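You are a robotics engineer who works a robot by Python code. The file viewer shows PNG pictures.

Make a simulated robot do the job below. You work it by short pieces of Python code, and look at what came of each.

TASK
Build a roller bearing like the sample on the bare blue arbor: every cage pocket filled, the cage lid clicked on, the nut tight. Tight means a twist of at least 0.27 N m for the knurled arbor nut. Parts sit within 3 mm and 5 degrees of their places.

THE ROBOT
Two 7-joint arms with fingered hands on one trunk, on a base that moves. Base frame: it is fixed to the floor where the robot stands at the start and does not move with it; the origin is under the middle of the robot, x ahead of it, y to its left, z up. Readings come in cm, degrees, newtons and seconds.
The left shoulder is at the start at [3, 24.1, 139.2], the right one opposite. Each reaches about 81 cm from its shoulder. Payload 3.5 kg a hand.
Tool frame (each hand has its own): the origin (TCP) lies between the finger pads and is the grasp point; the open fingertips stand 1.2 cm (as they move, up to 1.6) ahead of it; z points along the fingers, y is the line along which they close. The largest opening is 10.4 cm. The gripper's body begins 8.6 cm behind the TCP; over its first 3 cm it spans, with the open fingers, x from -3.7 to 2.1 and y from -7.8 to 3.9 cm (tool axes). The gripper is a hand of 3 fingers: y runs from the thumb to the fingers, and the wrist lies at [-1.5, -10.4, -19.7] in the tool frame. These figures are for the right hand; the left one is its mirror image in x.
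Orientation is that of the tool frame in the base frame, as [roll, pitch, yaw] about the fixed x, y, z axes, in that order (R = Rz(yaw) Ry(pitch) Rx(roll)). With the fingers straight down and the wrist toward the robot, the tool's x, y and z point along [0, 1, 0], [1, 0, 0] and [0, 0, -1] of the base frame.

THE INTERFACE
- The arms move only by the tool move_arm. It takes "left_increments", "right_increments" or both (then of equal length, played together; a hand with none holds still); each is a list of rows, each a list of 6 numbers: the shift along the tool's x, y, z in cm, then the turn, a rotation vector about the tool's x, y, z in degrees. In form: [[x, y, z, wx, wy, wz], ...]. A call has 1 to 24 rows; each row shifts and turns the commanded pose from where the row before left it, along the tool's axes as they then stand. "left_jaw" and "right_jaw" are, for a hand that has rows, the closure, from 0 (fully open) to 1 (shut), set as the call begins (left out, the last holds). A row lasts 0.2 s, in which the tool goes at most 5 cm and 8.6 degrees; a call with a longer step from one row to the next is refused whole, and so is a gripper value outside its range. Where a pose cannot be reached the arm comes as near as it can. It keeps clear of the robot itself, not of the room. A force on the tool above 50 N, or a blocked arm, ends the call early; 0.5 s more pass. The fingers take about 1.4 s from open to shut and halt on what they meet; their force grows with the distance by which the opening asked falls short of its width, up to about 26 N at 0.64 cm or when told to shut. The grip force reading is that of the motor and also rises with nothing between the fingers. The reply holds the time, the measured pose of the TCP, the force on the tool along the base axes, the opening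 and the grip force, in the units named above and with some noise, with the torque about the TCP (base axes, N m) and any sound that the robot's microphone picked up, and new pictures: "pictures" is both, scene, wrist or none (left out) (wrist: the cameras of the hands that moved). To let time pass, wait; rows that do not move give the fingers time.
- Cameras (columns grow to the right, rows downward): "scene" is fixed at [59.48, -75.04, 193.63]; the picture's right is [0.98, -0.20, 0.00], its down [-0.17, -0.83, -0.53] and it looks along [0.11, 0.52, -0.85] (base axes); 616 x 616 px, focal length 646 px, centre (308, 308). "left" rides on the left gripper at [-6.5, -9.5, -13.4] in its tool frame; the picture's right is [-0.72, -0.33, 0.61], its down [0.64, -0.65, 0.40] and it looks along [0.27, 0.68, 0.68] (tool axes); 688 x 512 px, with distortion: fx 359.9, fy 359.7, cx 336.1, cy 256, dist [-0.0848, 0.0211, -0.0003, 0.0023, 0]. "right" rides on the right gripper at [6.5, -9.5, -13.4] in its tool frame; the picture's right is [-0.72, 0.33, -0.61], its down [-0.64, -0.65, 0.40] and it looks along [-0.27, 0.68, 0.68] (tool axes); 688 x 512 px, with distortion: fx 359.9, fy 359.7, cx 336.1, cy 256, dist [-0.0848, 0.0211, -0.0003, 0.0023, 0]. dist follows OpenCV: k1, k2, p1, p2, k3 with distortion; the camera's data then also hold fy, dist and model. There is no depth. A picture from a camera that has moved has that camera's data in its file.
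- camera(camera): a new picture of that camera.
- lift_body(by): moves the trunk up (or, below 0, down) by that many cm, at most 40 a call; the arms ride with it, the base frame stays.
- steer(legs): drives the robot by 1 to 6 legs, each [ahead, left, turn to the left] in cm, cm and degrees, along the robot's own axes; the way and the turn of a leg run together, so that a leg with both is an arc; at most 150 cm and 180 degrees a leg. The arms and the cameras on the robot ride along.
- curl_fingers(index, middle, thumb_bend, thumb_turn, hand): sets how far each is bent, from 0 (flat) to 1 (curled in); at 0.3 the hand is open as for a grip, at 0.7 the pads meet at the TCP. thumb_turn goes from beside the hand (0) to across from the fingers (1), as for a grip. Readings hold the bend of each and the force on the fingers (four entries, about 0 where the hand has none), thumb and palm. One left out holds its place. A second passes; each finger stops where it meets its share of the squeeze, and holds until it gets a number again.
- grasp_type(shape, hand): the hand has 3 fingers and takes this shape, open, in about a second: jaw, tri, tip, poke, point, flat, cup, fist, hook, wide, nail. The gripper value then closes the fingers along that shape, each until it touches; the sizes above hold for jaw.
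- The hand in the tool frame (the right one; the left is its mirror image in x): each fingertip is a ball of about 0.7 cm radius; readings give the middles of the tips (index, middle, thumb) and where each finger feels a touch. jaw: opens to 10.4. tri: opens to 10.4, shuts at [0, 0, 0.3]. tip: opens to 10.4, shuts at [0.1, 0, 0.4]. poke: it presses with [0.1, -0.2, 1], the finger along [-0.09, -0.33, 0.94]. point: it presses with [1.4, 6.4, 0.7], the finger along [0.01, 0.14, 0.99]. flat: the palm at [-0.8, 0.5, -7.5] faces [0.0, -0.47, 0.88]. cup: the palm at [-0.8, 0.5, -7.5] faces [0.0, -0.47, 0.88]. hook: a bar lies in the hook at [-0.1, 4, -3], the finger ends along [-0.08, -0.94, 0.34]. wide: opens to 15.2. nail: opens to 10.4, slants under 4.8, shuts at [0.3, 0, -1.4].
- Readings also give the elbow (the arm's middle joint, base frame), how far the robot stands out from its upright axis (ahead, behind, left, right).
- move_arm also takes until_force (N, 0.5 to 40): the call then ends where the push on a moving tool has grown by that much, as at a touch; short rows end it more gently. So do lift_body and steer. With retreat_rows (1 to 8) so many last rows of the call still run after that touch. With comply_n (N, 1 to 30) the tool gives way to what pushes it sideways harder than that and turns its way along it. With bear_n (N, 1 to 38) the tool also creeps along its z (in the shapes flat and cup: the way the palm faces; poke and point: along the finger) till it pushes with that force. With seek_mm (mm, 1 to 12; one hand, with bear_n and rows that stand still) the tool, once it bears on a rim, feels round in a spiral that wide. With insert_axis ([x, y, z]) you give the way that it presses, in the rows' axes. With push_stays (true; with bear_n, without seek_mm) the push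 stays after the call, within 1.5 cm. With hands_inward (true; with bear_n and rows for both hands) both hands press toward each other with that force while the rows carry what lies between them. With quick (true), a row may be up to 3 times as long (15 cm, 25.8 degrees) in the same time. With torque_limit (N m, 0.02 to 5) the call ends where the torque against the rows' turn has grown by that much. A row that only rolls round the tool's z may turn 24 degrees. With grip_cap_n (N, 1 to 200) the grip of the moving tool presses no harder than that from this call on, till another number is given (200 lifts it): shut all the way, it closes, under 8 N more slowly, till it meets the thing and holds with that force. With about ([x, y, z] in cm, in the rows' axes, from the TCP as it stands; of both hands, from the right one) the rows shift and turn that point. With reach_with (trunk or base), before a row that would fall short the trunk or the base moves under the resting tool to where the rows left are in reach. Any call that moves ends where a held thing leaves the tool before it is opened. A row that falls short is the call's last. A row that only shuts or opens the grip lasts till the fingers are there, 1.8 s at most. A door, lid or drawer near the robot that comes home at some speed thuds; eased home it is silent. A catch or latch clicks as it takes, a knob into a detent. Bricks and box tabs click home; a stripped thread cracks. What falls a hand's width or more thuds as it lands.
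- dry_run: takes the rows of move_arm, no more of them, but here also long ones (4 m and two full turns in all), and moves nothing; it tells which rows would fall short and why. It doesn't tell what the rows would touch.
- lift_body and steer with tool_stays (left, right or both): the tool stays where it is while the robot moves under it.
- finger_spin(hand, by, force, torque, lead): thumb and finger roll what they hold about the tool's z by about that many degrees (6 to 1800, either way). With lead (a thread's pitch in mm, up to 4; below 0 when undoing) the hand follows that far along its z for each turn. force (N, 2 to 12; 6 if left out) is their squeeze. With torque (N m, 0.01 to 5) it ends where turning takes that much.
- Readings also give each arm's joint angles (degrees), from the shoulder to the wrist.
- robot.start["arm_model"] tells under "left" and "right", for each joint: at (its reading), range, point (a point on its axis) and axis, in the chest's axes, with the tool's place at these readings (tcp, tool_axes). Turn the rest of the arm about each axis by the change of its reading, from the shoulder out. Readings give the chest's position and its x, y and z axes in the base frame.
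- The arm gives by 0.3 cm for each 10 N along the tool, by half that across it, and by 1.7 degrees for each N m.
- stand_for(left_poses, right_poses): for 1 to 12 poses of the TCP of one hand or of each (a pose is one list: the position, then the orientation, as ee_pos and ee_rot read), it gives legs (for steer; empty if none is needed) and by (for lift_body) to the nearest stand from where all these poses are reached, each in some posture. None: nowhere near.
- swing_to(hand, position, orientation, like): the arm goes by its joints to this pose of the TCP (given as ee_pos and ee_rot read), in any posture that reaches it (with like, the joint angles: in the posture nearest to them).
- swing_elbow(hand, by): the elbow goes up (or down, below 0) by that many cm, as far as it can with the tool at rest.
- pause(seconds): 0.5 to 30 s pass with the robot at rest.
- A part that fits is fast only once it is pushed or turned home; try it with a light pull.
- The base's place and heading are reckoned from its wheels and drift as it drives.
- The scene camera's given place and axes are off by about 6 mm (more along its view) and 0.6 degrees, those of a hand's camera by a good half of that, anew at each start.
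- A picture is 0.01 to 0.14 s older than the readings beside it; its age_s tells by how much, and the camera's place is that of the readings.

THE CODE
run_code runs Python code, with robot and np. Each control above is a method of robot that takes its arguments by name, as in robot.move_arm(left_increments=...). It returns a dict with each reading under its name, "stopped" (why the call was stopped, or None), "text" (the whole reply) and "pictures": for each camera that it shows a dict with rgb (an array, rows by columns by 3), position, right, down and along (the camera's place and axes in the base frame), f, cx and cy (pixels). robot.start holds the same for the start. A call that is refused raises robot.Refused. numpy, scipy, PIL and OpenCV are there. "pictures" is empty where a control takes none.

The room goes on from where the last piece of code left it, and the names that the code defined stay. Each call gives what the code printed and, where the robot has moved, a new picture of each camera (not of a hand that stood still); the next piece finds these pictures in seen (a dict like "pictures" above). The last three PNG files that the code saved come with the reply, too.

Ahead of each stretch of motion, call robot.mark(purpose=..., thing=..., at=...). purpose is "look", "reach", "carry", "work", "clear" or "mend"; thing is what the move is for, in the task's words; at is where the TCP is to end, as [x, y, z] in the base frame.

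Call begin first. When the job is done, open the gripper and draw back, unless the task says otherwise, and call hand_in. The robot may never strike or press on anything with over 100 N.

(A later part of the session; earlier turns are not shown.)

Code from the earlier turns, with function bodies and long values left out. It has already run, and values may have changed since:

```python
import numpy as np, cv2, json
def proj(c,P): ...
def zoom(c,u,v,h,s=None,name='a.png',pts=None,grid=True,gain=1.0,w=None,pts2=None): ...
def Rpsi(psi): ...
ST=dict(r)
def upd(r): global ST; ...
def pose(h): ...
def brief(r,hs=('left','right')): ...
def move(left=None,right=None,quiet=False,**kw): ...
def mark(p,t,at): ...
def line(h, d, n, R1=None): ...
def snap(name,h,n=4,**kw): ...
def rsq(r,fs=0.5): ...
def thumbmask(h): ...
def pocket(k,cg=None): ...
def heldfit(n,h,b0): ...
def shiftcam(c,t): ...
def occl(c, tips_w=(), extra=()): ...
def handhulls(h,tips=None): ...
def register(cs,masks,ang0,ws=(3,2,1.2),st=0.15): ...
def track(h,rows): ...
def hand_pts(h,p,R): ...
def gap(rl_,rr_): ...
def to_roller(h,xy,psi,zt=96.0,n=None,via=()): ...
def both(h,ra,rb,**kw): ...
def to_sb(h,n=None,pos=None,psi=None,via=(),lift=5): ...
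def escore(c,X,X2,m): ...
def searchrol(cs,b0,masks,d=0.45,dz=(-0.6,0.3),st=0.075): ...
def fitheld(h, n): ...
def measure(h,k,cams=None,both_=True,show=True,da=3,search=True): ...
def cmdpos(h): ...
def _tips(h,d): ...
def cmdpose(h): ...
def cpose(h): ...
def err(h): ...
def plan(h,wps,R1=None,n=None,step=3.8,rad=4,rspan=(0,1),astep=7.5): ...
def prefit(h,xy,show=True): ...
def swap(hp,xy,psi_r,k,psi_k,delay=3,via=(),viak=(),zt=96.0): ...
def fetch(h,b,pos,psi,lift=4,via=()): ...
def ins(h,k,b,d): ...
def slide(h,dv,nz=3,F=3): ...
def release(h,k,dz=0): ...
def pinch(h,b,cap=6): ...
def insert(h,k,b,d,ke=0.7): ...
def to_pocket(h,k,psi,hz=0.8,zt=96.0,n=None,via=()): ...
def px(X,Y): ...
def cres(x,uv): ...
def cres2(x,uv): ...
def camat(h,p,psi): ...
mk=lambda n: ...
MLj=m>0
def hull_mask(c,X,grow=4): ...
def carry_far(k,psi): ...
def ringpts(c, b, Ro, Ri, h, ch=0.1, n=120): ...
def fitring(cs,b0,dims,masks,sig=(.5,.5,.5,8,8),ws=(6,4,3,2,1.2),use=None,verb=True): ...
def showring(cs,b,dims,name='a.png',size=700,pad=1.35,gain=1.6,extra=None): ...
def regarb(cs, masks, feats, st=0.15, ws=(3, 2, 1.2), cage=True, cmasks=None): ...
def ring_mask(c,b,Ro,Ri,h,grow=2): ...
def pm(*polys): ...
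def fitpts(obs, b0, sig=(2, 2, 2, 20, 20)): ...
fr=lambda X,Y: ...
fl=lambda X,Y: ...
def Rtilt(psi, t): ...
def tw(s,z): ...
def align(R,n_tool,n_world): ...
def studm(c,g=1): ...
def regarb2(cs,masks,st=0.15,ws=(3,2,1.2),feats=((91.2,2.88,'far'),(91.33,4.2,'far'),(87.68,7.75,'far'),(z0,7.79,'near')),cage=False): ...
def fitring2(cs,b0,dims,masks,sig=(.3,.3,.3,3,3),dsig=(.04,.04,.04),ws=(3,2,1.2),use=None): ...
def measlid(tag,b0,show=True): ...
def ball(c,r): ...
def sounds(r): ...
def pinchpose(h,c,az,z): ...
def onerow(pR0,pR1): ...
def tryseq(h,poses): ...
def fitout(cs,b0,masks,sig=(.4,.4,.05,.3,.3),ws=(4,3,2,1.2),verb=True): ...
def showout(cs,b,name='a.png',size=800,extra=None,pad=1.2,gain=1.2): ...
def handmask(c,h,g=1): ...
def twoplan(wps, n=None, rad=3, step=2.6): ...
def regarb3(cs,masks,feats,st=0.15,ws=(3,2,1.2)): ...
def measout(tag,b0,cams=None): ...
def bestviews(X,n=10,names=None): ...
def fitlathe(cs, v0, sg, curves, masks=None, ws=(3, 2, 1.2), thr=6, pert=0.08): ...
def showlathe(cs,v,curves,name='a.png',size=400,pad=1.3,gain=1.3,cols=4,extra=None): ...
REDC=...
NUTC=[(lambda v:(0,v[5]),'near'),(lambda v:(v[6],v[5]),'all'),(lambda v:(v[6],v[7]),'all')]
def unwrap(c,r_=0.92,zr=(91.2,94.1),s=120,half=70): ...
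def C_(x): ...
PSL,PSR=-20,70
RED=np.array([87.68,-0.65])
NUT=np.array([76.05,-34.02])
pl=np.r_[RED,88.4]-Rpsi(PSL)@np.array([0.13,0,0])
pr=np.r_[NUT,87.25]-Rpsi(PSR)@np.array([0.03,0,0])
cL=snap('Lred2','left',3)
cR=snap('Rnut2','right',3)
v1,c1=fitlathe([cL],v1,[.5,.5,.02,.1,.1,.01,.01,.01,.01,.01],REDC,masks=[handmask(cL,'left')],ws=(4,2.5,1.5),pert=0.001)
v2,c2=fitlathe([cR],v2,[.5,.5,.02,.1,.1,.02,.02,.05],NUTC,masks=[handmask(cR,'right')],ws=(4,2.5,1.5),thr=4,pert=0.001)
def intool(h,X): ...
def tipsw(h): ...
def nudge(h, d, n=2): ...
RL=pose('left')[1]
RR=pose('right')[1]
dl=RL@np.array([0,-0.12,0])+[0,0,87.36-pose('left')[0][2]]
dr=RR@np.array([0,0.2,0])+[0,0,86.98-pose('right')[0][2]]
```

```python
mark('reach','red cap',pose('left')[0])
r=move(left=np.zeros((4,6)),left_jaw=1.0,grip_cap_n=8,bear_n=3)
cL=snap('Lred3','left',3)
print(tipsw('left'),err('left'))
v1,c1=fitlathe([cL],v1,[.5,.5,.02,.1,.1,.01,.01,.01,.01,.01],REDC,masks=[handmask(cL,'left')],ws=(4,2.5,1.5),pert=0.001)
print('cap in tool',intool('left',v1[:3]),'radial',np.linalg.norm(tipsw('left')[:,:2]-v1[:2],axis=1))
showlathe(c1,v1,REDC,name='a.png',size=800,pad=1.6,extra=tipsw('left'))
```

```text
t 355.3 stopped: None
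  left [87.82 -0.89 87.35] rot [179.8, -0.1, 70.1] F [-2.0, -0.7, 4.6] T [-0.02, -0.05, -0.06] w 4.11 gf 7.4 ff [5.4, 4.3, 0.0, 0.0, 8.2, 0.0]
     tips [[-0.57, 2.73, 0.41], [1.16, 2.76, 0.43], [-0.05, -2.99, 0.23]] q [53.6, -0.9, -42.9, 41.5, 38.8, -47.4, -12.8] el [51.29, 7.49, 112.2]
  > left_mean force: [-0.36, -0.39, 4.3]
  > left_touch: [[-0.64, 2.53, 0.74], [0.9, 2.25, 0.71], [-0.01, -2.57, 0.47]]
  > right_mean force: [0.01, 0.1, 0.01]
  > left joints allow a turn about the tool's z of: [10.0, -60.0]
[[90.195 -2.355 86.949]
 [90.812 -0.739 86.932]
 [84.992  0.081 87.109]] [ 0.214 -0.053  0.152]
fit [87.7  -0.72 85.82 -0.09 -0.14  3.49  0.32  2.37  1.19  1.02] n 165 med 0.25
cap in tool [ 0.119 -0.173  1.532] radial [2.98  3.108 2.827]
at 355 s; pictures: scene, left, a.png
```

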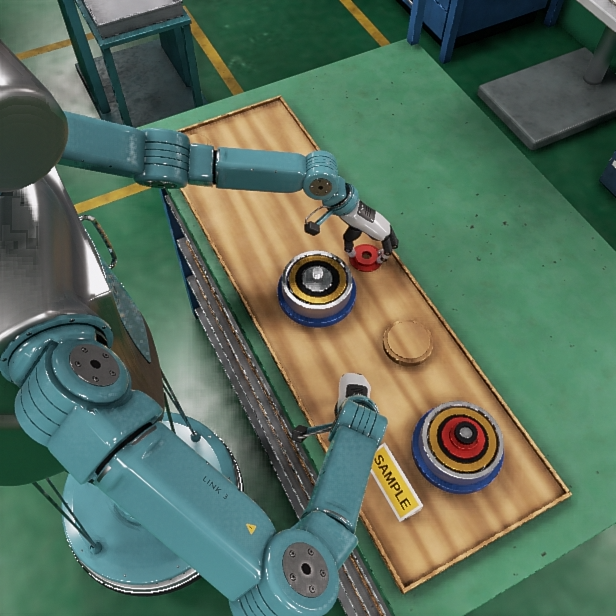

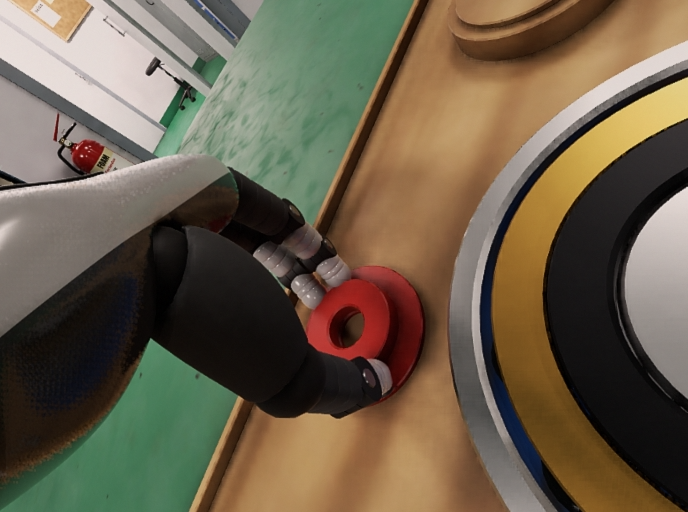

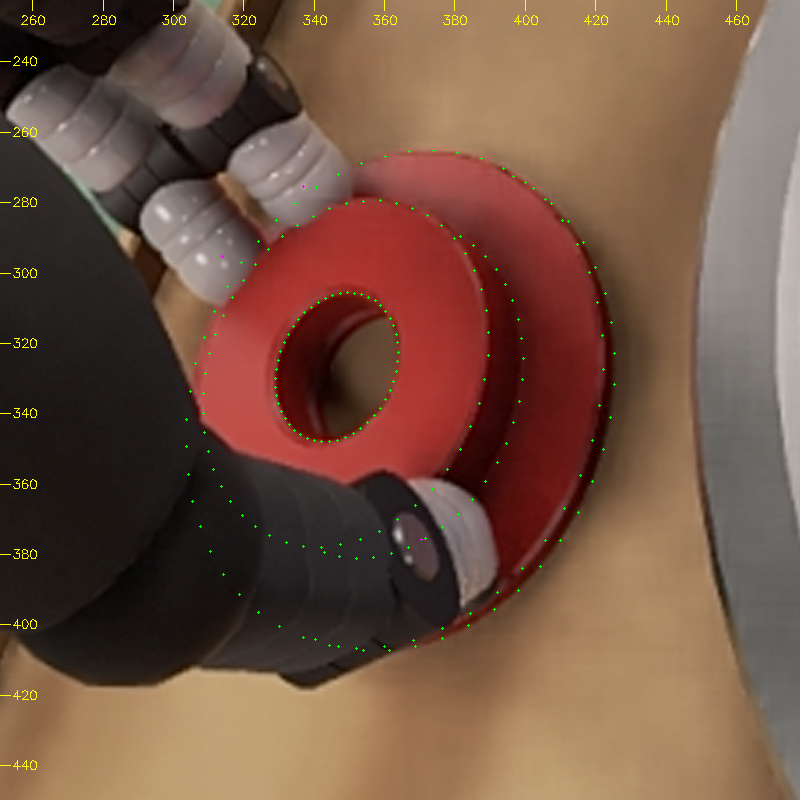

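```python
print(cpose('right')[0],pose('right')[0])
print(robot.dry_run(right_increments=[[0,0,0.3,0,0,0]])['text'][:400])
print(robot.dry_run(right_increments=[[0,0,0.3,0,0,0],[0,0,1,0,0,0],[0,0,0,0,0,8],[0,0,0,0,0,-16]])['text'][:400])
print([ (j['range'] if isinstance(j,dict) else j) for j in robot.start['arm_model']['right'].get('joints',[])] if isinstance(robot.start['arm_model']['right'],dict) else robot.start['arm_model']['right'])
```

```text
[ 76.111 -33.89   86.938] [ 76.06 -33.91  87.27]
every row is in reach
right fingertips at the last pose, as now bent (base frame): [[77.2, -30.9, 86.2], [76.8, -34.5, 91.3], [75.0, -37.0, 86.3]]
every row is in reach
right fingertips at the last pose, as now bent (base frame): [[76.7, -30.8, 85.2], [76.9, -34.4, 90.3], [75.4, -37.1, 85.3]]
[]
at 355 s; pictures: scene
```

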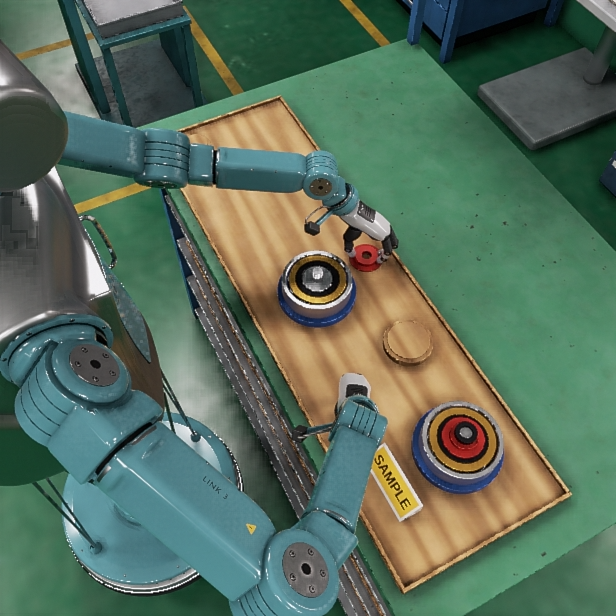

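```python
mark('reach','arbor nut',np.r_[NUT,87.0])
r=move(right=np.zeros((2,6)),bear_n=1.5)
print(tipsw('right'),err('right'))
cR=snap('Rnut3','right',2)
v2,c2=fitlathe([cR],v2,[.5,.5,.02,.1,.1,.02,.02,.05],NUTC,masks=[handmask(cR,'right')],ws=(4,2.5,1.5),thr=4,pert=0.001)
print('nut in tool',intool('right',v2[:3]))
```

```text
t 355.9 stopped: None
  right [ 76.06 -33.84  87.23] rot [179.9, -0.1, 160.2] F [-0.3, 0.8, 1.7] T [-0.03, 0.03, -0.02] w 4.96 gf 0.1 ff [0.8, 0.1, 0.0, 0.1, 0.8, 0.0]
     tips [[0.05, 3.16, 0.41], [-0.85, -0.32, -4.7], [-0.02, -3.29, 0.38]] q [50.9, 64.7, -82.9, 104.0, 74.3, -28.0, -16.7] el [59.99, -64.84, 119.97]
  > left_mean force: [-1.46, -1.01, 5.05]
  > left_touch: [[-0.57, 2.53, 0.74], [0.8, 2.29, 0.7], [0.02, -2.59, 0.5]]
  > right_mean force: [0.08, -0.23, 0.47]
  > right_touch: [[0.27, 3.4, 1.14], -, [0.43, -3.68, 1.16]]
  > right joints allow a turn about the tool's z of: [0.0, 0.0]
[[ 77.083 -30.849  86.826]
 [ 76.756 -34.44   91.928]
 [ 74.964 -36.941  86.844]] [-0.112  0.038  0.308]
fit [ 76.23 -33.84  85.83   0.02   0.     1.88   1.16   1.1 ] n 144 med 0.5
nut in tool [-0.162  0.055  1.399]
at 356 s; pictures: scene
```

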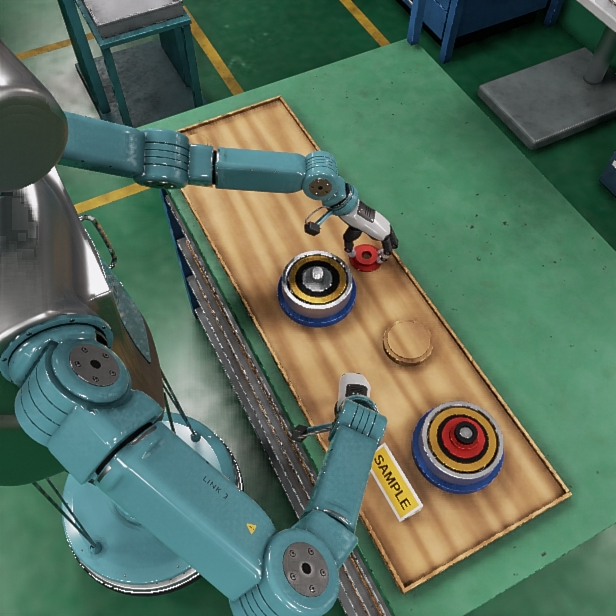

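```python
r=move(right=np.zeros((3,6)),right_jaw=1.0,grip_cap_n=8)
mark('carry','red cap and arbor nut',pose('left')[0]+[0,0,2.0])
up=np.array([[0,0,-d,0,0,0] for d in (0.3,0.5,0.7,0.7)],float)
if min(ST['right_finger forces'][0],ST['right_finger forces'][4])>3:
    r=move(left=up,right=up)
cL=snap('Lred4','left',3);cR=snap('Rnut4','right',3)
pL,RL=pose('left');pR,RR=pose('right')
v1,c1=fitlathe([cL],np.r_[pL+RL@np.array([0.12,-0.17,1.53]),0,0,v1[5:]],[.3,.3,.2,5,5,.01,.01,.01,.01,.01],REDC,masks=[handmask(cL,'left')],ws=(4,2.5,1.5),pert=0.001)
v2,c2=fitlathe([cR],np.r_[pR+RR@np.array([-0.05,-0.05,1.2]),0,0,1.86,1.18,1.08],[.3,.3,.2,5,5,.01,.02,.03],NUTC,masks=[handmask(cR,'right')],ws=(4,2.5,1.5),thr=4,pert=0.001)
print('cap in tool',intool('left',v1[:3]),'nut in tool',intool('right',v2[:3]))
showlathe(c1,v1,REDC,name='a.png',size=700,pad=1.6,extra=tipsw('left'));showlathe(c2,v2,NUTC,name='b.png',size=700,gain=1.9,pad=2.0,extra=tipsw('right'))
```

```text
t 357.1 stopped: None
  right [ 76.18 -33.92  87.06] rot [179.8, -0.1, 160.3] F [-0.9, 1.0, 1.9] T [0.09, 0.0, -0.01] w 3.44 gf 7.8 ff [6.2, 0.1, 0.0, 0.0, 4.0, 0.0]
     tips [[-0.03, 2.29, 0.48], [-0.93, -0.33, -4.76], [-0.02, -2.6, 0.27]] q [50.8, 64.8, -83.0, 104.0, 74.5, -27.9, -16.8] el [59.99, -64.84, 119.97]
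  > left_mean force: [-1.64, -1.0, 4.87]
  > left_touch: [[-0.73, 2.49, 0.79], [0.91, 2.24, 0.46], [-0.02, -2.75, 0.46]]
  > right_mean force: [-0.01, 0.46, 1.83]
  > right_touch: [[0.08, 2.0, 0.68], -, [0.01, -2.06, 0.23]]
  > right joints allow a turn about the tool's z of: [0.0, 0.0]
t 358.5 stopped: stopped in row 4 (left hand): the held thing left the tool; the commanded pose is now the measured one
  left [87.51 -0.74 88.89] rot [-180.0, 0.0, 70.2] F [0.7, 0.0, -0.2] T [0.0, -0.04, -0.02] w 2.46 gf 0.1 ff [0.0, 0.0, 0.0, 0.0, 0.0, 0.0]
     tips [[-0.59, 1.83, 0.36], [1.06, 1.68, 0.38], [0.01, -2.02, 0.38]] q [53.3, 0.6, -42.8, 46.6, 37.6, -51.0, -10.2] el [50.47, 8.42, 111.93]
  right [ 76.26 -34.02  88.58] rot [180.0, -0.1, 160.3] F [-0.1, 0.3, -0.6] T [0.0, 0.0, -0.04] w 3.34 gf 7.8 ff [8.0, 0.0, 0.1, 0.1, 8.0, 0.0]
     tips [[0.11, 2.19, 0.4], [-0.91, -0.22, -5.86], [-0.07, -2.48, 0.36]] q [51.9, 66.2, -82.0, 106.4, 74.6, -29.9, -15.7] el [59.85, -65.08, 120.47]
  > right_touch: [[0.15, 1.83, 0.44], -, [-0.01, -2.05, 0.29]]
  > left joints allow a turn about the tool's z of: [20.0, -70.0]
  > right joints allow a turn about the tool's z of: [0.0, -170.0]
  > stopped in row 4 (left hand): the held thing left the tool; the commanded pose is now the measured one
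fit [87.16 -0.51 87.33  3.68 -1.65  3.5   0.33  2.37  1.19  1.02] n 53 med 0.42
fit [ 76.33 -33.96  87.39   0.24   0.39   1.86   1.17   1.13] n 104 med 0.39
cap in tool [ 0.099 -0.408  1.56 ] nut in tool [-0.044  0.077  1.189]
at 359 s; pictures: scene, right, left, a.png, b.png
```

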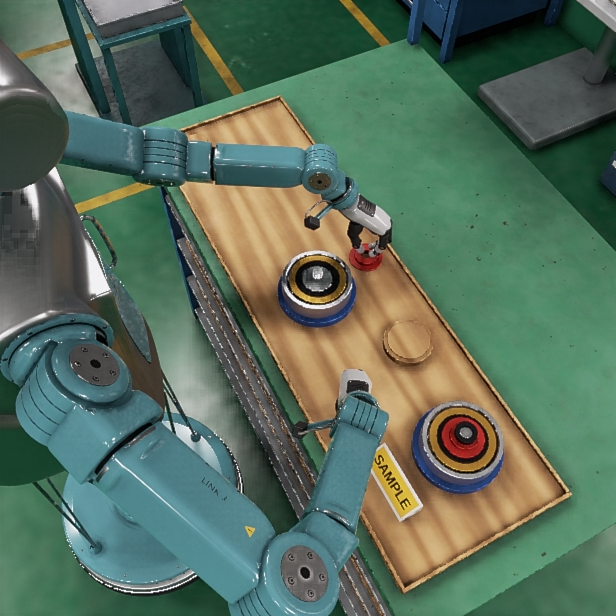

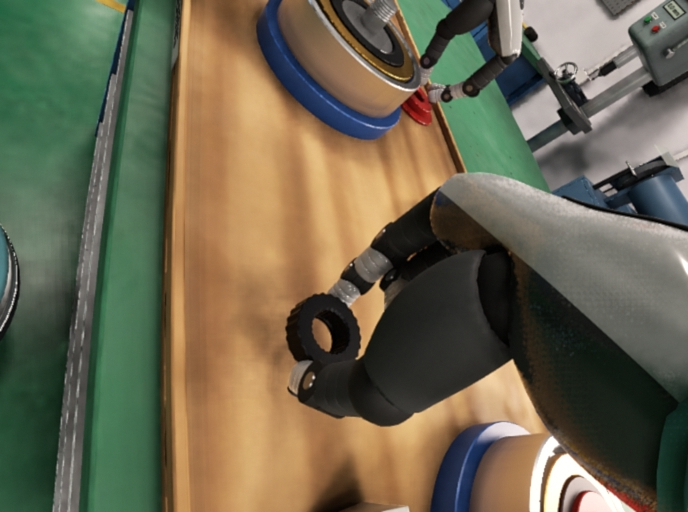

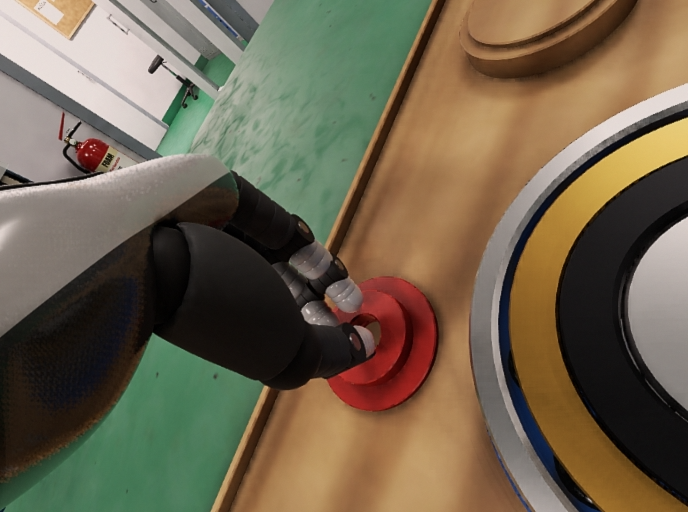

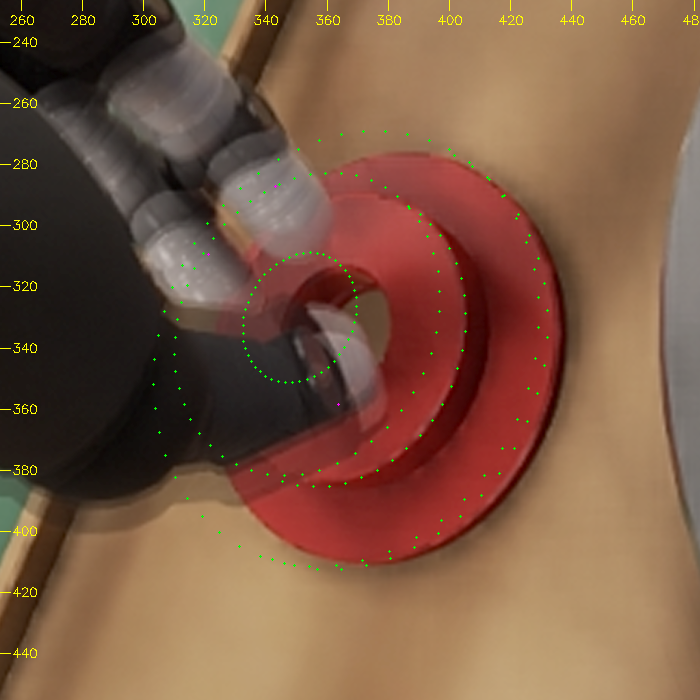

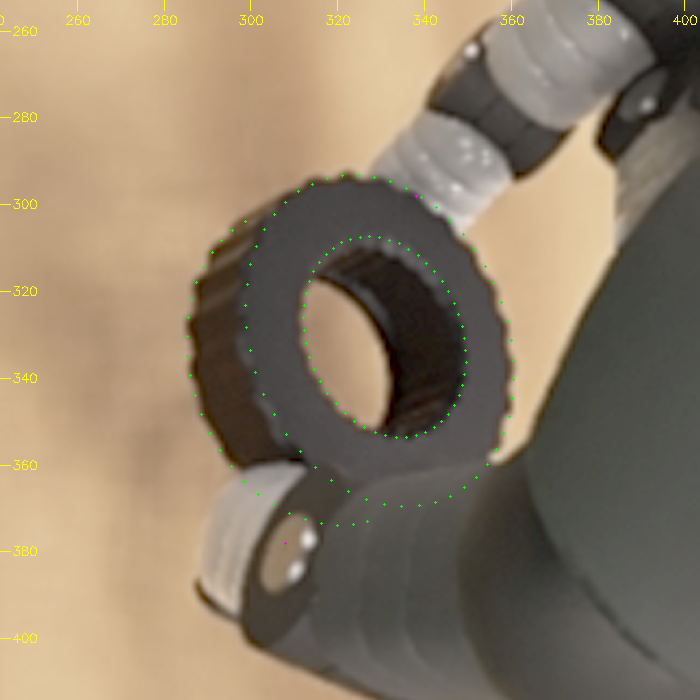

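```python
r=upd(robot.pause(seconds=0.5));brief(r)
cL=snap('Lred5','left',3)
v1,c1=fitlathe([cL],np.r_[87.7,-0.72,85.82,0,0,v1[5:]],[.5,.5,.02,.1,.1,.01,.01,.01,.01,.01],REDC,masks=[handmask(cL,'left')|MLj],ws=(6,4,2.5,1.5),pert=0.001)
v1b,_=fitlathe([cL],v1,[.5,.5,.5,.1,.1,.005,.01,.005,.01,.01],REDC,masks=[handmask(cL,'left')|MLj],ws=(2,1.2),pert=0.001)
print('cap in tool',intool('left',v1[:3]),err('left'))
showlathe(c1,v1,REDC,name='a.png',size=800,pad=1.6,extra=tipsw('left'))
```

```text
t 359.8 stopped: None
  left [87.5  -0.76 88.89] rot [-180.0, 0.0, 70.2] F [-1.1, 0.2, -0.2] T [0.01, 0.01, 0.0] w 0.01 gf 5.5 ff [0.0, 0.0, 0.0, 0.0, 0.0, 0.0]
     tips [[-0.63, 0.49, 0.56], [1.08, 0.31, 0.37], [0.02, -0.73, 0.32]] q [53.3, 0.6, -42.8, 46.6, 37.6, -51.0, -10.2] el [50.98, 8.62, 112.27]
  right [ 76.25 -34.02  88.58] rot [180.0, -0.1, 160.3] F [0.5, 0.0, -1.3] T [0.01, 0.0, -0.02] w 3.34 gf 8.1 ff [7.9, 0.1, 0.0, 0.0, 8.0, 0.0]
     tips [[0.11, 2.19, 0.4], [-0.91, -0.22, -5.86], [-0.07, -2.48, 0.36]] q [51.9, 66.2, -82.0, 106.4, 74.6, -29.9, -15.7] el [59.85, -65.08, 120.47]
  > left_mean force: [0.18, -0.04, 0.19]
  > right_mean force: [-0.58, 0.14, -0.45]
  > right_touch: [[0.13, 1.93, 0.41], -, [-0.03, -2.02, 0.29]]
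fit [87.5  -0.52 85.82 -0.01 -0.01  3.5   0.33  2.37  1.18  1.03] n 139 med 0.29
fit [87.47 -0.53 85.87 -0.02 -0.02  3.5   0.33  2.37  1.18  1.03] n 137 med 0.27
cap in tool [ 0.221 -0.084  3.066] [-0.108 -0.015 -0.001]
at 360 s; pictures: scene, left, a.png
```

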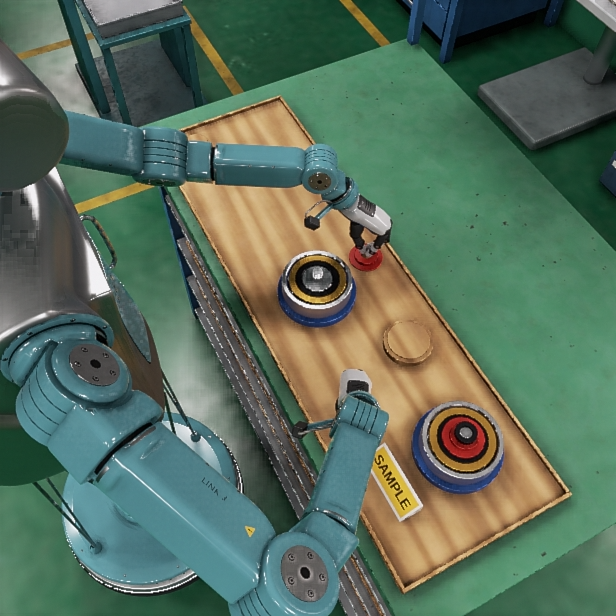

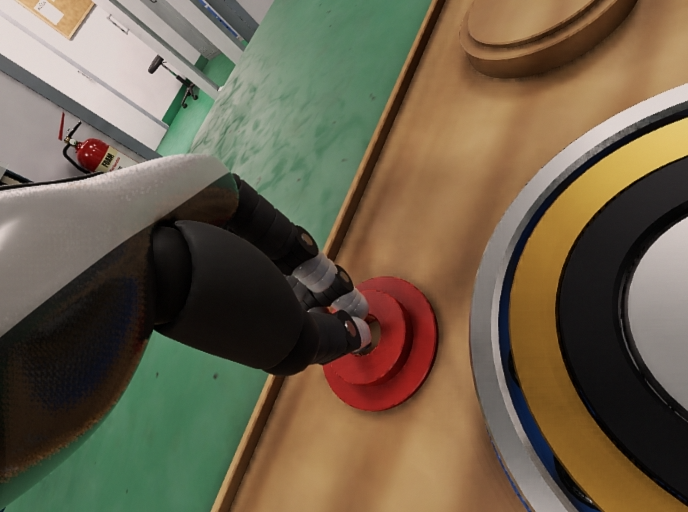

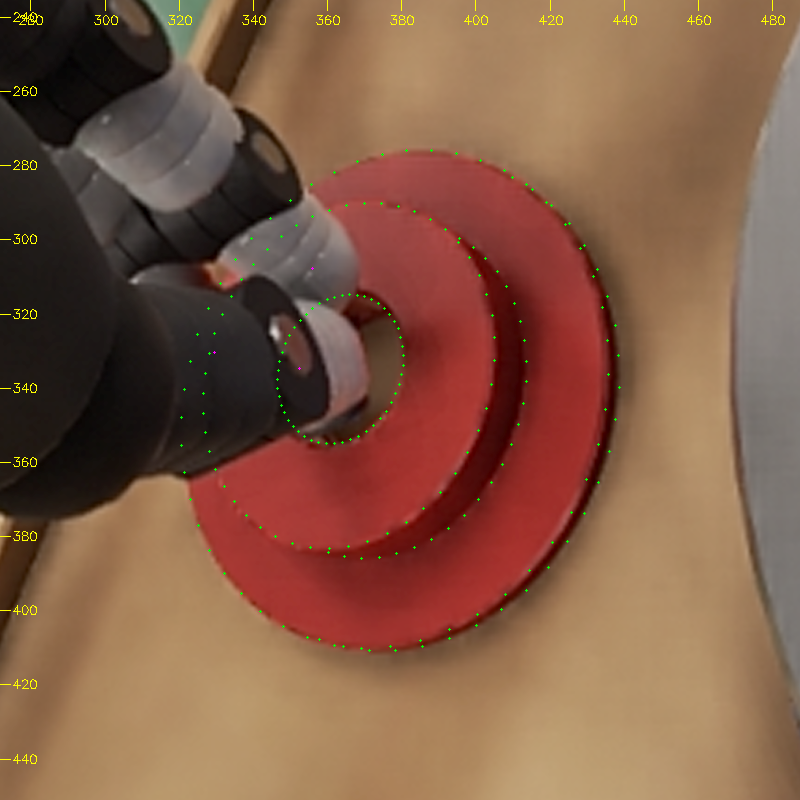

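```python
Rt=Rtilt(PSL,2.5)
pl=np.array([87.5,-0.52,85.82])-Rt@np.array([0.15,0.08,1.75])
mark('mend','red cap',pl)
rows=np.vstack([np.zeros((2,6)),plan('left',[pl],Rt,n=5)])
r=move(left=rows,left_jaw=0.51)
print(tipsw('left'),np.linalg.norm(tipsw('left')[:,:2]-v1[:2],axis=1))
r=move(left=np.zeros((4,6)),bear_n=6)
print(tipsw('left'),np.linalg.norm(tipsw('left')[:,:2]-v1[:2],axis=1),err('left'))
```

```text
t 362.3 stopped: None
  left [87.19 -0.63 87.63] rot [177.6, -0.2, 70.1] F [-0.6, 0.7, -0.4] T [0.01, -0.02, -0.01] w 5.03 gf 0.0 ff [0.0, 0.0, 0.0, 0.1, 0.1, 0.0]
     tips [[-0.56, 3.29, 0.44], [1.09, 3.25, 0.43], [0.04, -3.33, 0.31]] q [50.6, 1.8, -42.5, 48.4, 37.6, -47.7, -11.0] el [49.91, 8.79, 111.14]
  > right_touch: [[0.1, 1.81, 0.37], -, [0.07, -2.0, 0.29]]
  > left joints allow a turn about the tool's z of: [20.0, -70.0]
[[90.108 -2.281 87.326]
 [90.632 -0.716 87.34 ]
 [84.088  0.537 87.181]] [3.148 3.142 3.569]
t 363.3 stopped: None
  left [87.26 -0.62 87.15] rot [177.4, 0.0, 70.2] F [-1.4, 1.4, 7.0] T [-0.06, -0.02, -0.01] w 5.16 gf 0.1 ff [3.6, 0.7, 0.2, 0.1, 1.7, 0.1]
     tips [[-0.63, 3.28, 0.39], [1.09, 3.25, 0.43], [0.04, -3.33, 0.31]] q [50.6, 1.4, -42.4, 46.9, 38.0, -46.4, -11.9] el [49.84, 8.33, 111.01]
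  > left_mean force: [-0.17, 0.18, 2.85]
  > left_touch: [[-0.92, 3.39, 1.14], [0.75, 3.08, 1.13], [0.12, -3.23, 0.95]]
  > right_mean force: [-0.28, -0.29, -0.94]
  > right_touch: [[0.08, 1.82, 0.37], -, [0.12, -2.04, 0.27]]
  > left joints allow a turn about the tool's z of: [20.0, -70.0]
[[90.146 -2.329 86.909]
 [90.702 -0.701 86.868]
 [84.157  0.54  86.689]] [3.207 3.211 3.504] [ 0.078 -0.012  0.285]
at 363 s; pictures: scene, left
```

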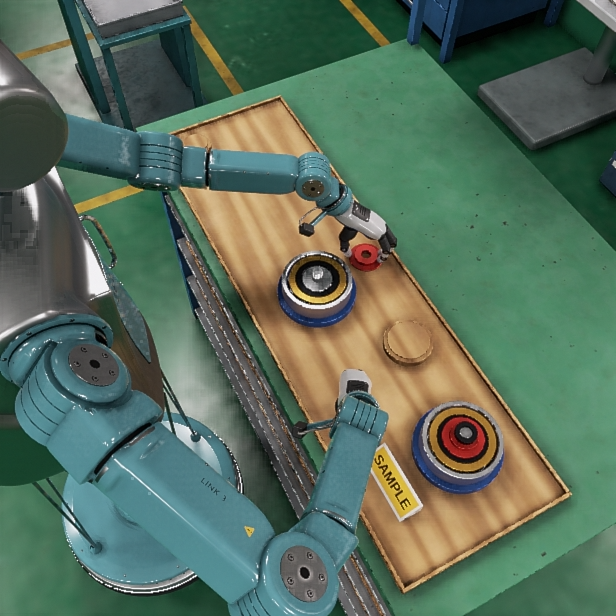

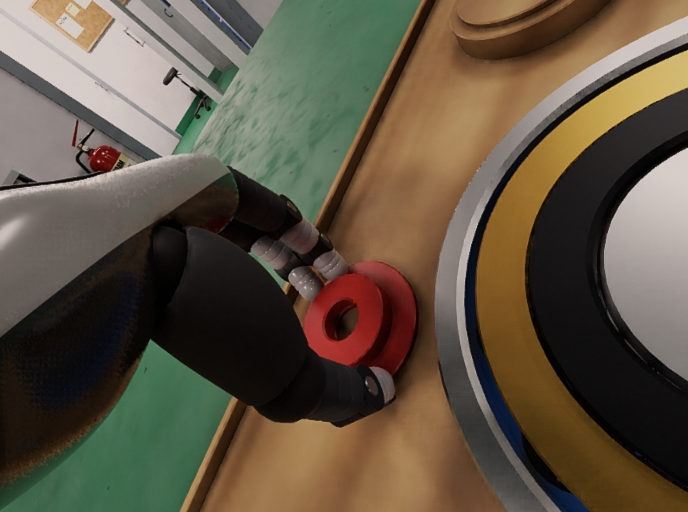

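```python
mark('mend','red cap',pose('left')[0])
r=move(left=np.zeros((4,6)),left_jaw=1.0,grip_cap_n=8,bear_n=5)
cL=snap('Lred6','left',3)
print(tipsw('left'),err('left'))
v1,c1=fitlathe([cL],v1,[.5,.5,.02,3,3,.01,.01,.01,.01,.01],REDC,masks=[handmask(cL,'left')],ws=(4,2.5,1.5),pert=0.001)
print('cap in tool',intool('left',v1[:3]),'radial',np.linalg.norm(tipsw('left')[:,:2]-v1[:2],axis=1))
showlathe(c1,v1,REDC,name='a.png',size=800,pad=1.6,extra=tipsw('left'))
```

```text
t 364.8 stopped: None
  left [87.24 -0.65 87.18] rot [177.9, 0.0, 70.2] F [0.9, 0.8, 5.2] T [0.02, 0.09, -0.02] w 4.67 gf 8.1 ff [5.4, 2.0, 0.1, 0.0, 9.7, 0.1]
     tips [[-0.61, 2.96, 0.35], [1.17, 3.1, 0.38], [0.1, -2.94, 0.39]] q [50.8, 1.2, -42.5, 46.7, 37.9, -46.8, -11.7] el [50.2, 8.29, 111.38]
  > left_mean force: [-0.49, 0.54, 5.91]
  > left_touch: [[-0.56, 2.74, 0.73], [0.92, 2.59, 0.36], [0.28, -3.08, 0.99]]
  > right_mean force: [0.04, -0.02, -0.68]
  > right_touch: [[0.12, 1.8, 0.4], -, [0.07, -1.96, 0.31]]
  > left joints allow a turn about the tool's z of: [20.0, -70.0]
[[89.829 -2.23  86.939]
 [90.564 -0.603 86.914]
 [84.523  0.434 86.683]] [ 0.017 -0.009  0.212]
fit [87.49 -0.51 85.81  0.09  0.62  3.5   0.33  2.37  1.18  1.02] n 158 med 0.3
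cap in tool [0.22  0.133 1.373] radial [2.908 3.079 3.109]
at 365 s; pictures: scene, left, a.png
```

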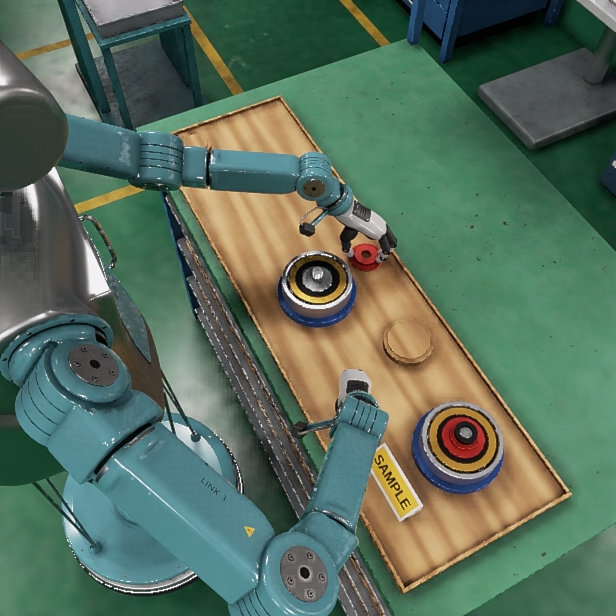

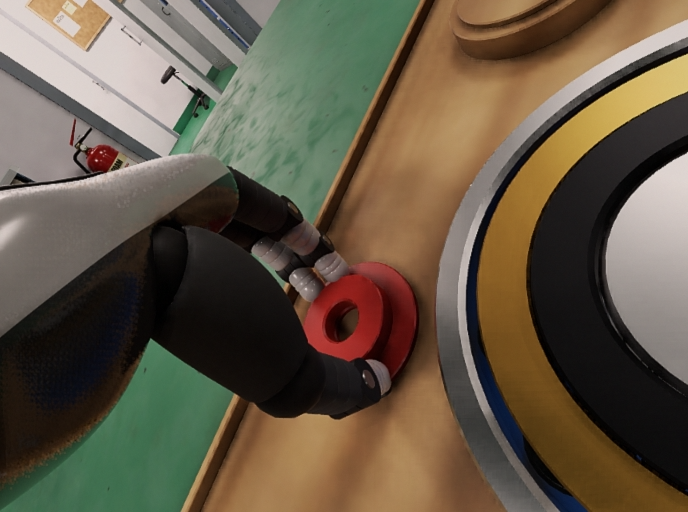

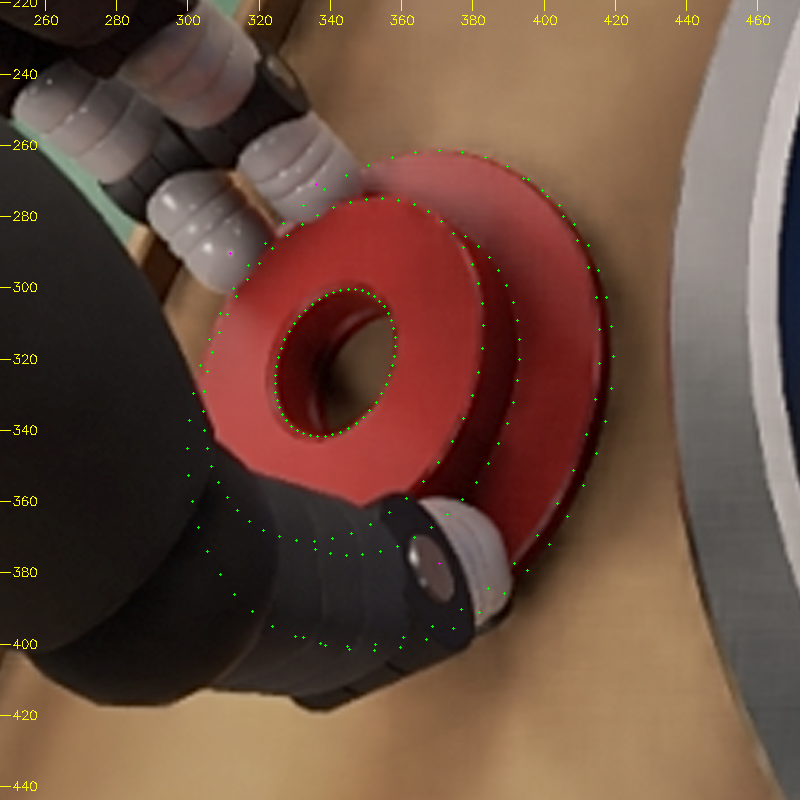

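```python
r=move(left=np.zeros((5,6)),bear_n=1.5)
print(tipsw('left'),err('left'),'radial',np.linalg.norm(tipsw('left')[:,:2]-v1[:2],axis=1))
```

```text
t 366.0 stopped: None
  left [87.26 -0.63 87.35] rot [177.9, -0.1, 70.1] F [0.9, -0.6, 1.7] T [0.0, 0.13, -0.02] w 4.51 gf 8.2 ff [5.0, 2.7, 0.0, 0.0, 8.4, 0.1]
     tips [[-0.59, 3.03, 0.38], [1.17, 3.1, 0.38], [0.1, -2.94, 0.39]] q [50.7, 1.4, -42.5, 47.3, 37.7, -47.2, -11.4] el [49.98, 8.74, 111.23]
  > left_mean force: [0.95, 0.18, 3.05]
  > left_touch: [[-0.53, 2.74, 0.44], [0.93, 2.66, 0.28], [0.44, -3.11, 1.09]]
  > right_mean force: [-0.27, 0.14, -0.5]
  > right_touch: [[0.11, 1.85, 0.38], -, [0.14, -1.93, 0.35]]
  > left joints allow a turn about the tool's z of: [20.0, -70.0]
[[89.92  -2.22  87.08 ]
 [90.584 -0.589 87.086]
 [84.545  0.46  86.853]] [0.046 0.006 0.078] radial [2.976 3.099 3.096]
at 366 s; pictures: scene
```

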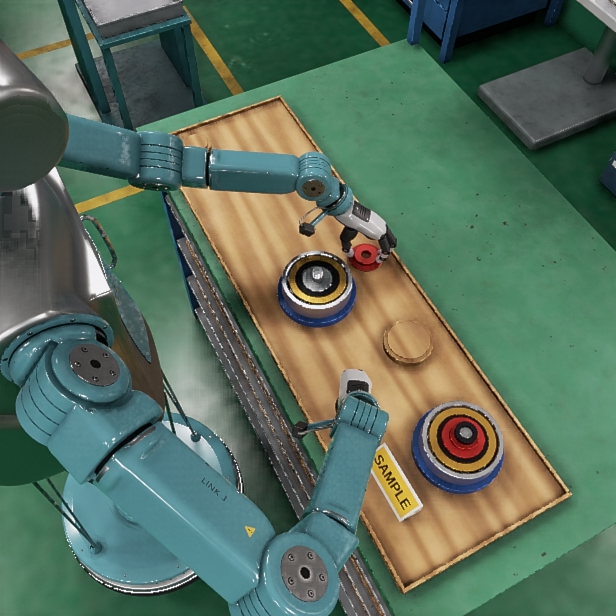

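```python
cL=snap('Lred7','left',4)
v1,c1=fitlathe([cL],v1,[.5,.5,.3,5,5,.005,.01,.005,.01,.01],REDC,masks=[handmask(cL,'left')],ws=(4,2.5,1.5),pert=0.001)
print('cap in tool',intool('left',v1[:3]),'radial',np.linalg.norm(tipsw('left')[:,:2]-v1[:2],axis=1))
p,R=pose('left');tch=p+np.array(ST['left_touch'])@R.T;print(tch,np.linalg.norm(tch[:,:2]-v1[:2],axis=1))
showlathe(c1,v1,REDC,name='a.png',size=900,pad=1.3,gain=1.6,extra=np.vstack([tipsw('left'),tch]))
cR=snap('Rred7','right',4);uv=proj(cR,np.array([v1[:3]]))[0];zoom(cR,uv[0],uv[1],40,name='b.png')
```

```text
fit [87.55 -0.49 85.9  -0.05  0.02  3.5   0.33  2.37  1.17  1.02] n 158 med 0.3
cap in tool [0.223 0.168 1.462] radial [2.936 3.041 3.148]
[[89.67  -2.065 87.01 ]
 [90.086 -0.664 87.169]
 [84.526  0.83  86.148]] [2.643 2.546 3.297]
at 366 s; pictures: a.png, b.png
```

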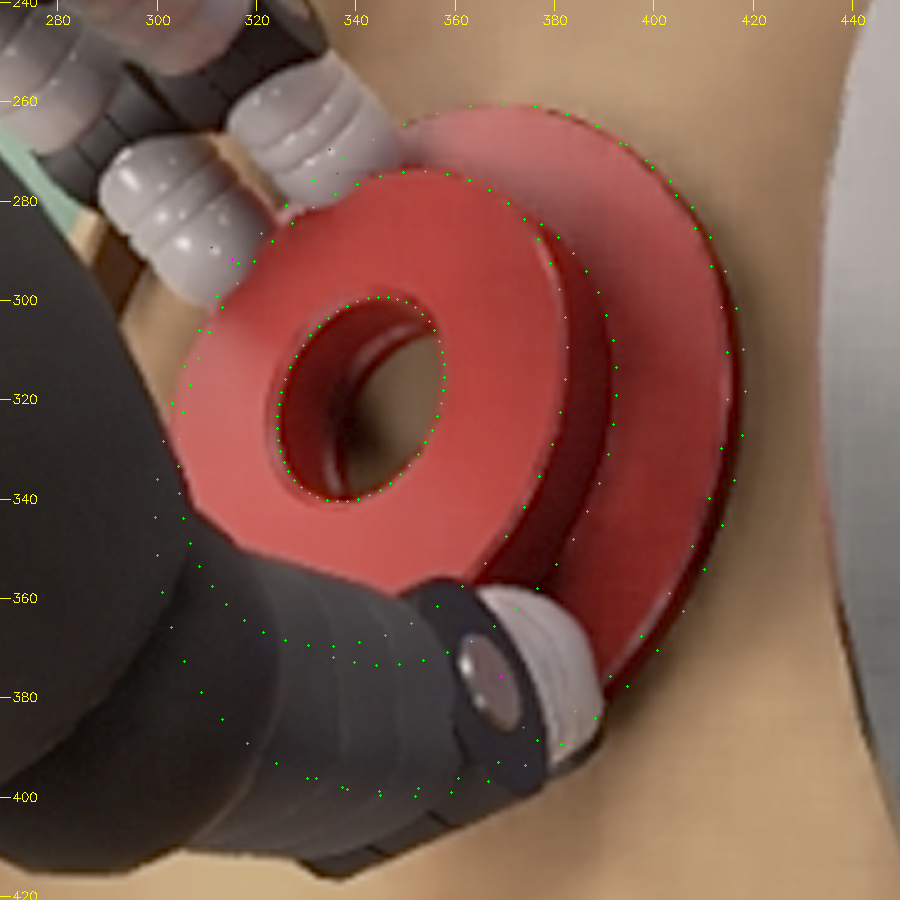

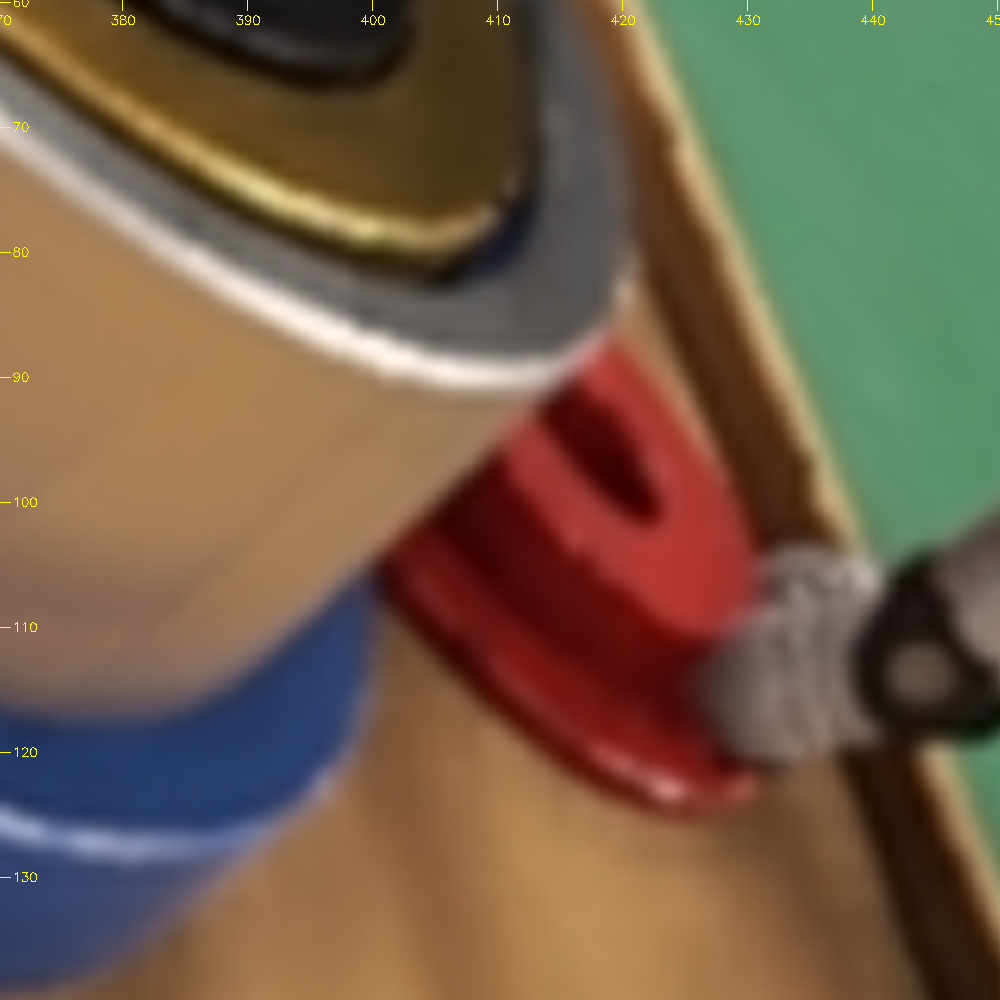

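```python
mark('mend','red cap',pose('left')[0])
r=move(left=np.zeros((3,6)),left_jaw=1.0,grip_cap_n=13)
cL=snap('Lred8','left',3)
v1,c1=fitlathe([cL],v1,[.5,.5,.3,5,5,.005,.01,.005,.01,.01],REDC,masks=[handmask(cL,'left')],ws=(4,2.5,1.5),pert=0.001)
print('cap in tool',intool('left',v1[:3]),'radial',np.linalg.norm(tipsw('left')[:,:2]-v1[:2],axis=1),tipsw('left'))
showlathe(c1,v1,REDC,name='a.png',size=800,pad=1.3,gain=1.6,extra=tipsw('left'))
```

```text
t 366.7 stopped: None
  left [87.28 -0.62 87.35] rot [177.9, -0.1, 70.1] F [1.5, -0.5, 0.6] T [0.01, 0.03, -0.02] w 4.48 gf 13.5 ff [8.9, 4.0, 0.1, 0.0, 13.4, 0.1]
     tips [[-0.59, 3.0, 0.4], [1.05, 3.06, 0.29], [0.1, -2.94, 0.39]] q [50.6, 1.5, -42.5, 47.4, 37.7, -47.2, -11.4] el [49.98, 8.74, 111.23]
  > left_mean force: [0.67, 0.1, 0.77]
  > left_touch: [[-0.52, 2.57, 0.5], [0.94, 2.57, 0.3], [0.54, -3.22, 1.06]]
  > right_mean force: [0.18, -0.35, -0.75]
  > right_touch: [[0.04, 1.81, 0.35], -, [0.06, -2.07, 0.37]]
  > left joints allow a turn about the tool's z of: [20.0, -70.0]
fit [87.53 -0.48 85.9  -0.18 -0.09  3.5   0.33  2.37  1.17  1.03] n 156 med 0.29
cap in tool [0.214 0.137 1.454] radial [2.935 2.997 3.116] [[89.912 -2.2   87.059]
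 [90.523 -0.677 87.174]
 [84.565  0.47  86.853]]
at 367 s; pictures: scene, a.png
```

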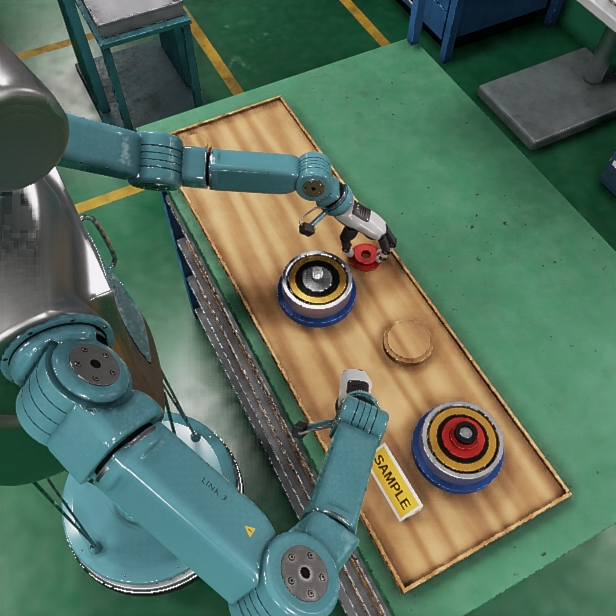

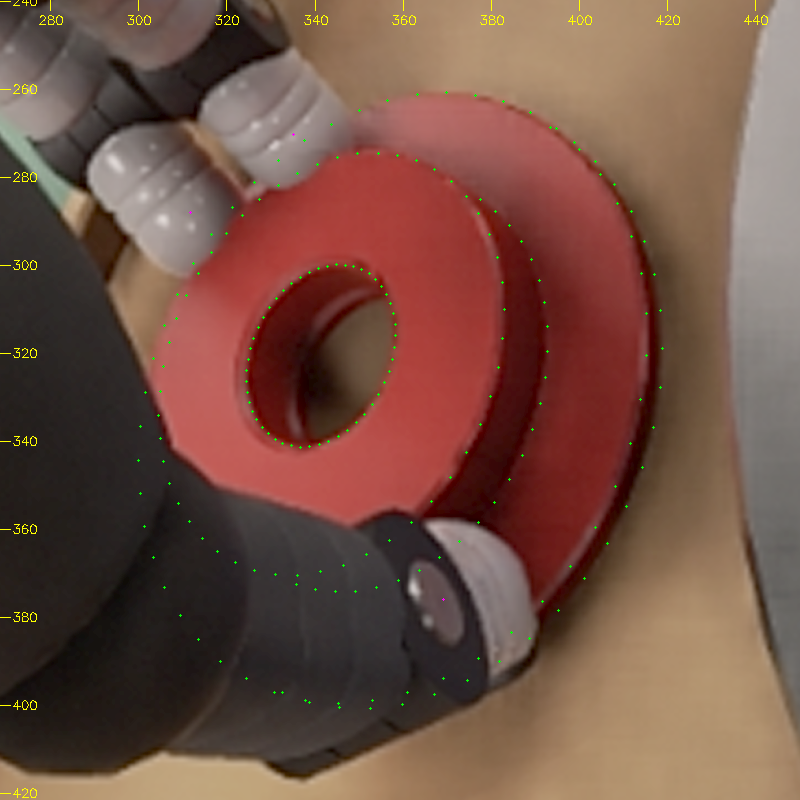

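```python
mark('carry','red cap',pose('left')[0]+[0,0,1.0])
r=move(left=line('left',[0,0,1.0],4))
cL=snap('Lred9','left',3)
pL,RL=pose('left')
v1,c1=fitlathe([cL],np.r_[pL+RL@np.array([0.21,0.14,1.46]),0,0,v1[5:]],[.5,.5,.3,5,5,.005,.01,.005,.01,.01],REDC,masks=[handmask(cL,'left')],ws=(6,4,2.5,1.5),pert=0.001)
print('cap in tool',intool('left',v1[:3]),'radial',np.linalg.norm(tipsw('left')[:,:2]-v1[:2],axis=1),tipsw('left'))
showlathe(c1,v1,REDC,name='a.png',size=800,pad=1.3,gain=1.6,extra=tipsw('left'))
```

```text
t 367.9 stopped: None
  left [87.32 -0.68 88.13] rot [177.7, 0.0, 70.1] F [0.6, 0.0, -1.3] T [0.0, 0.0, 0.02] w 4.44 gf 13.0 ff [8.3, 4.5, 0.1, 0.0, 12.2, 0.0]
     tips [[-0.59, 3.0, 0.4], [1.03, 2.93, 0.41], [-0.02, -2.94, 0.33]] q [50.6, 2.1, -42.4, 49.7, 37.3, -48.8, -10.3] el [49.92, 8.97, 111.05]
  > left_touch: [[-0.44, 2.64, 0.42], [0.9, 2.62, 0.54], [0.51, -3.18, 1.08]]
  > right_touch: [[0.16, 1.79, 0.47], -, [0.17, -1.99, 0.28]]
  > left joints allow a turn about the tool's z of: [20.0, -70.0]
fit [87.52 -0.56 86.72 -0.57 -0.26  3.5   0.33  2.37  1.17  1.02] n 160 med 0.32
cap in tool [0.181 0.09  1.41 ] radial [2.969 2.924 3.077] [[89.953 -2.261 87.851]
 [90.439 -0.714 87.838]
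 [84.563  0.297 87.682]]
at 368 s; pictures: scene, left, a.png
```

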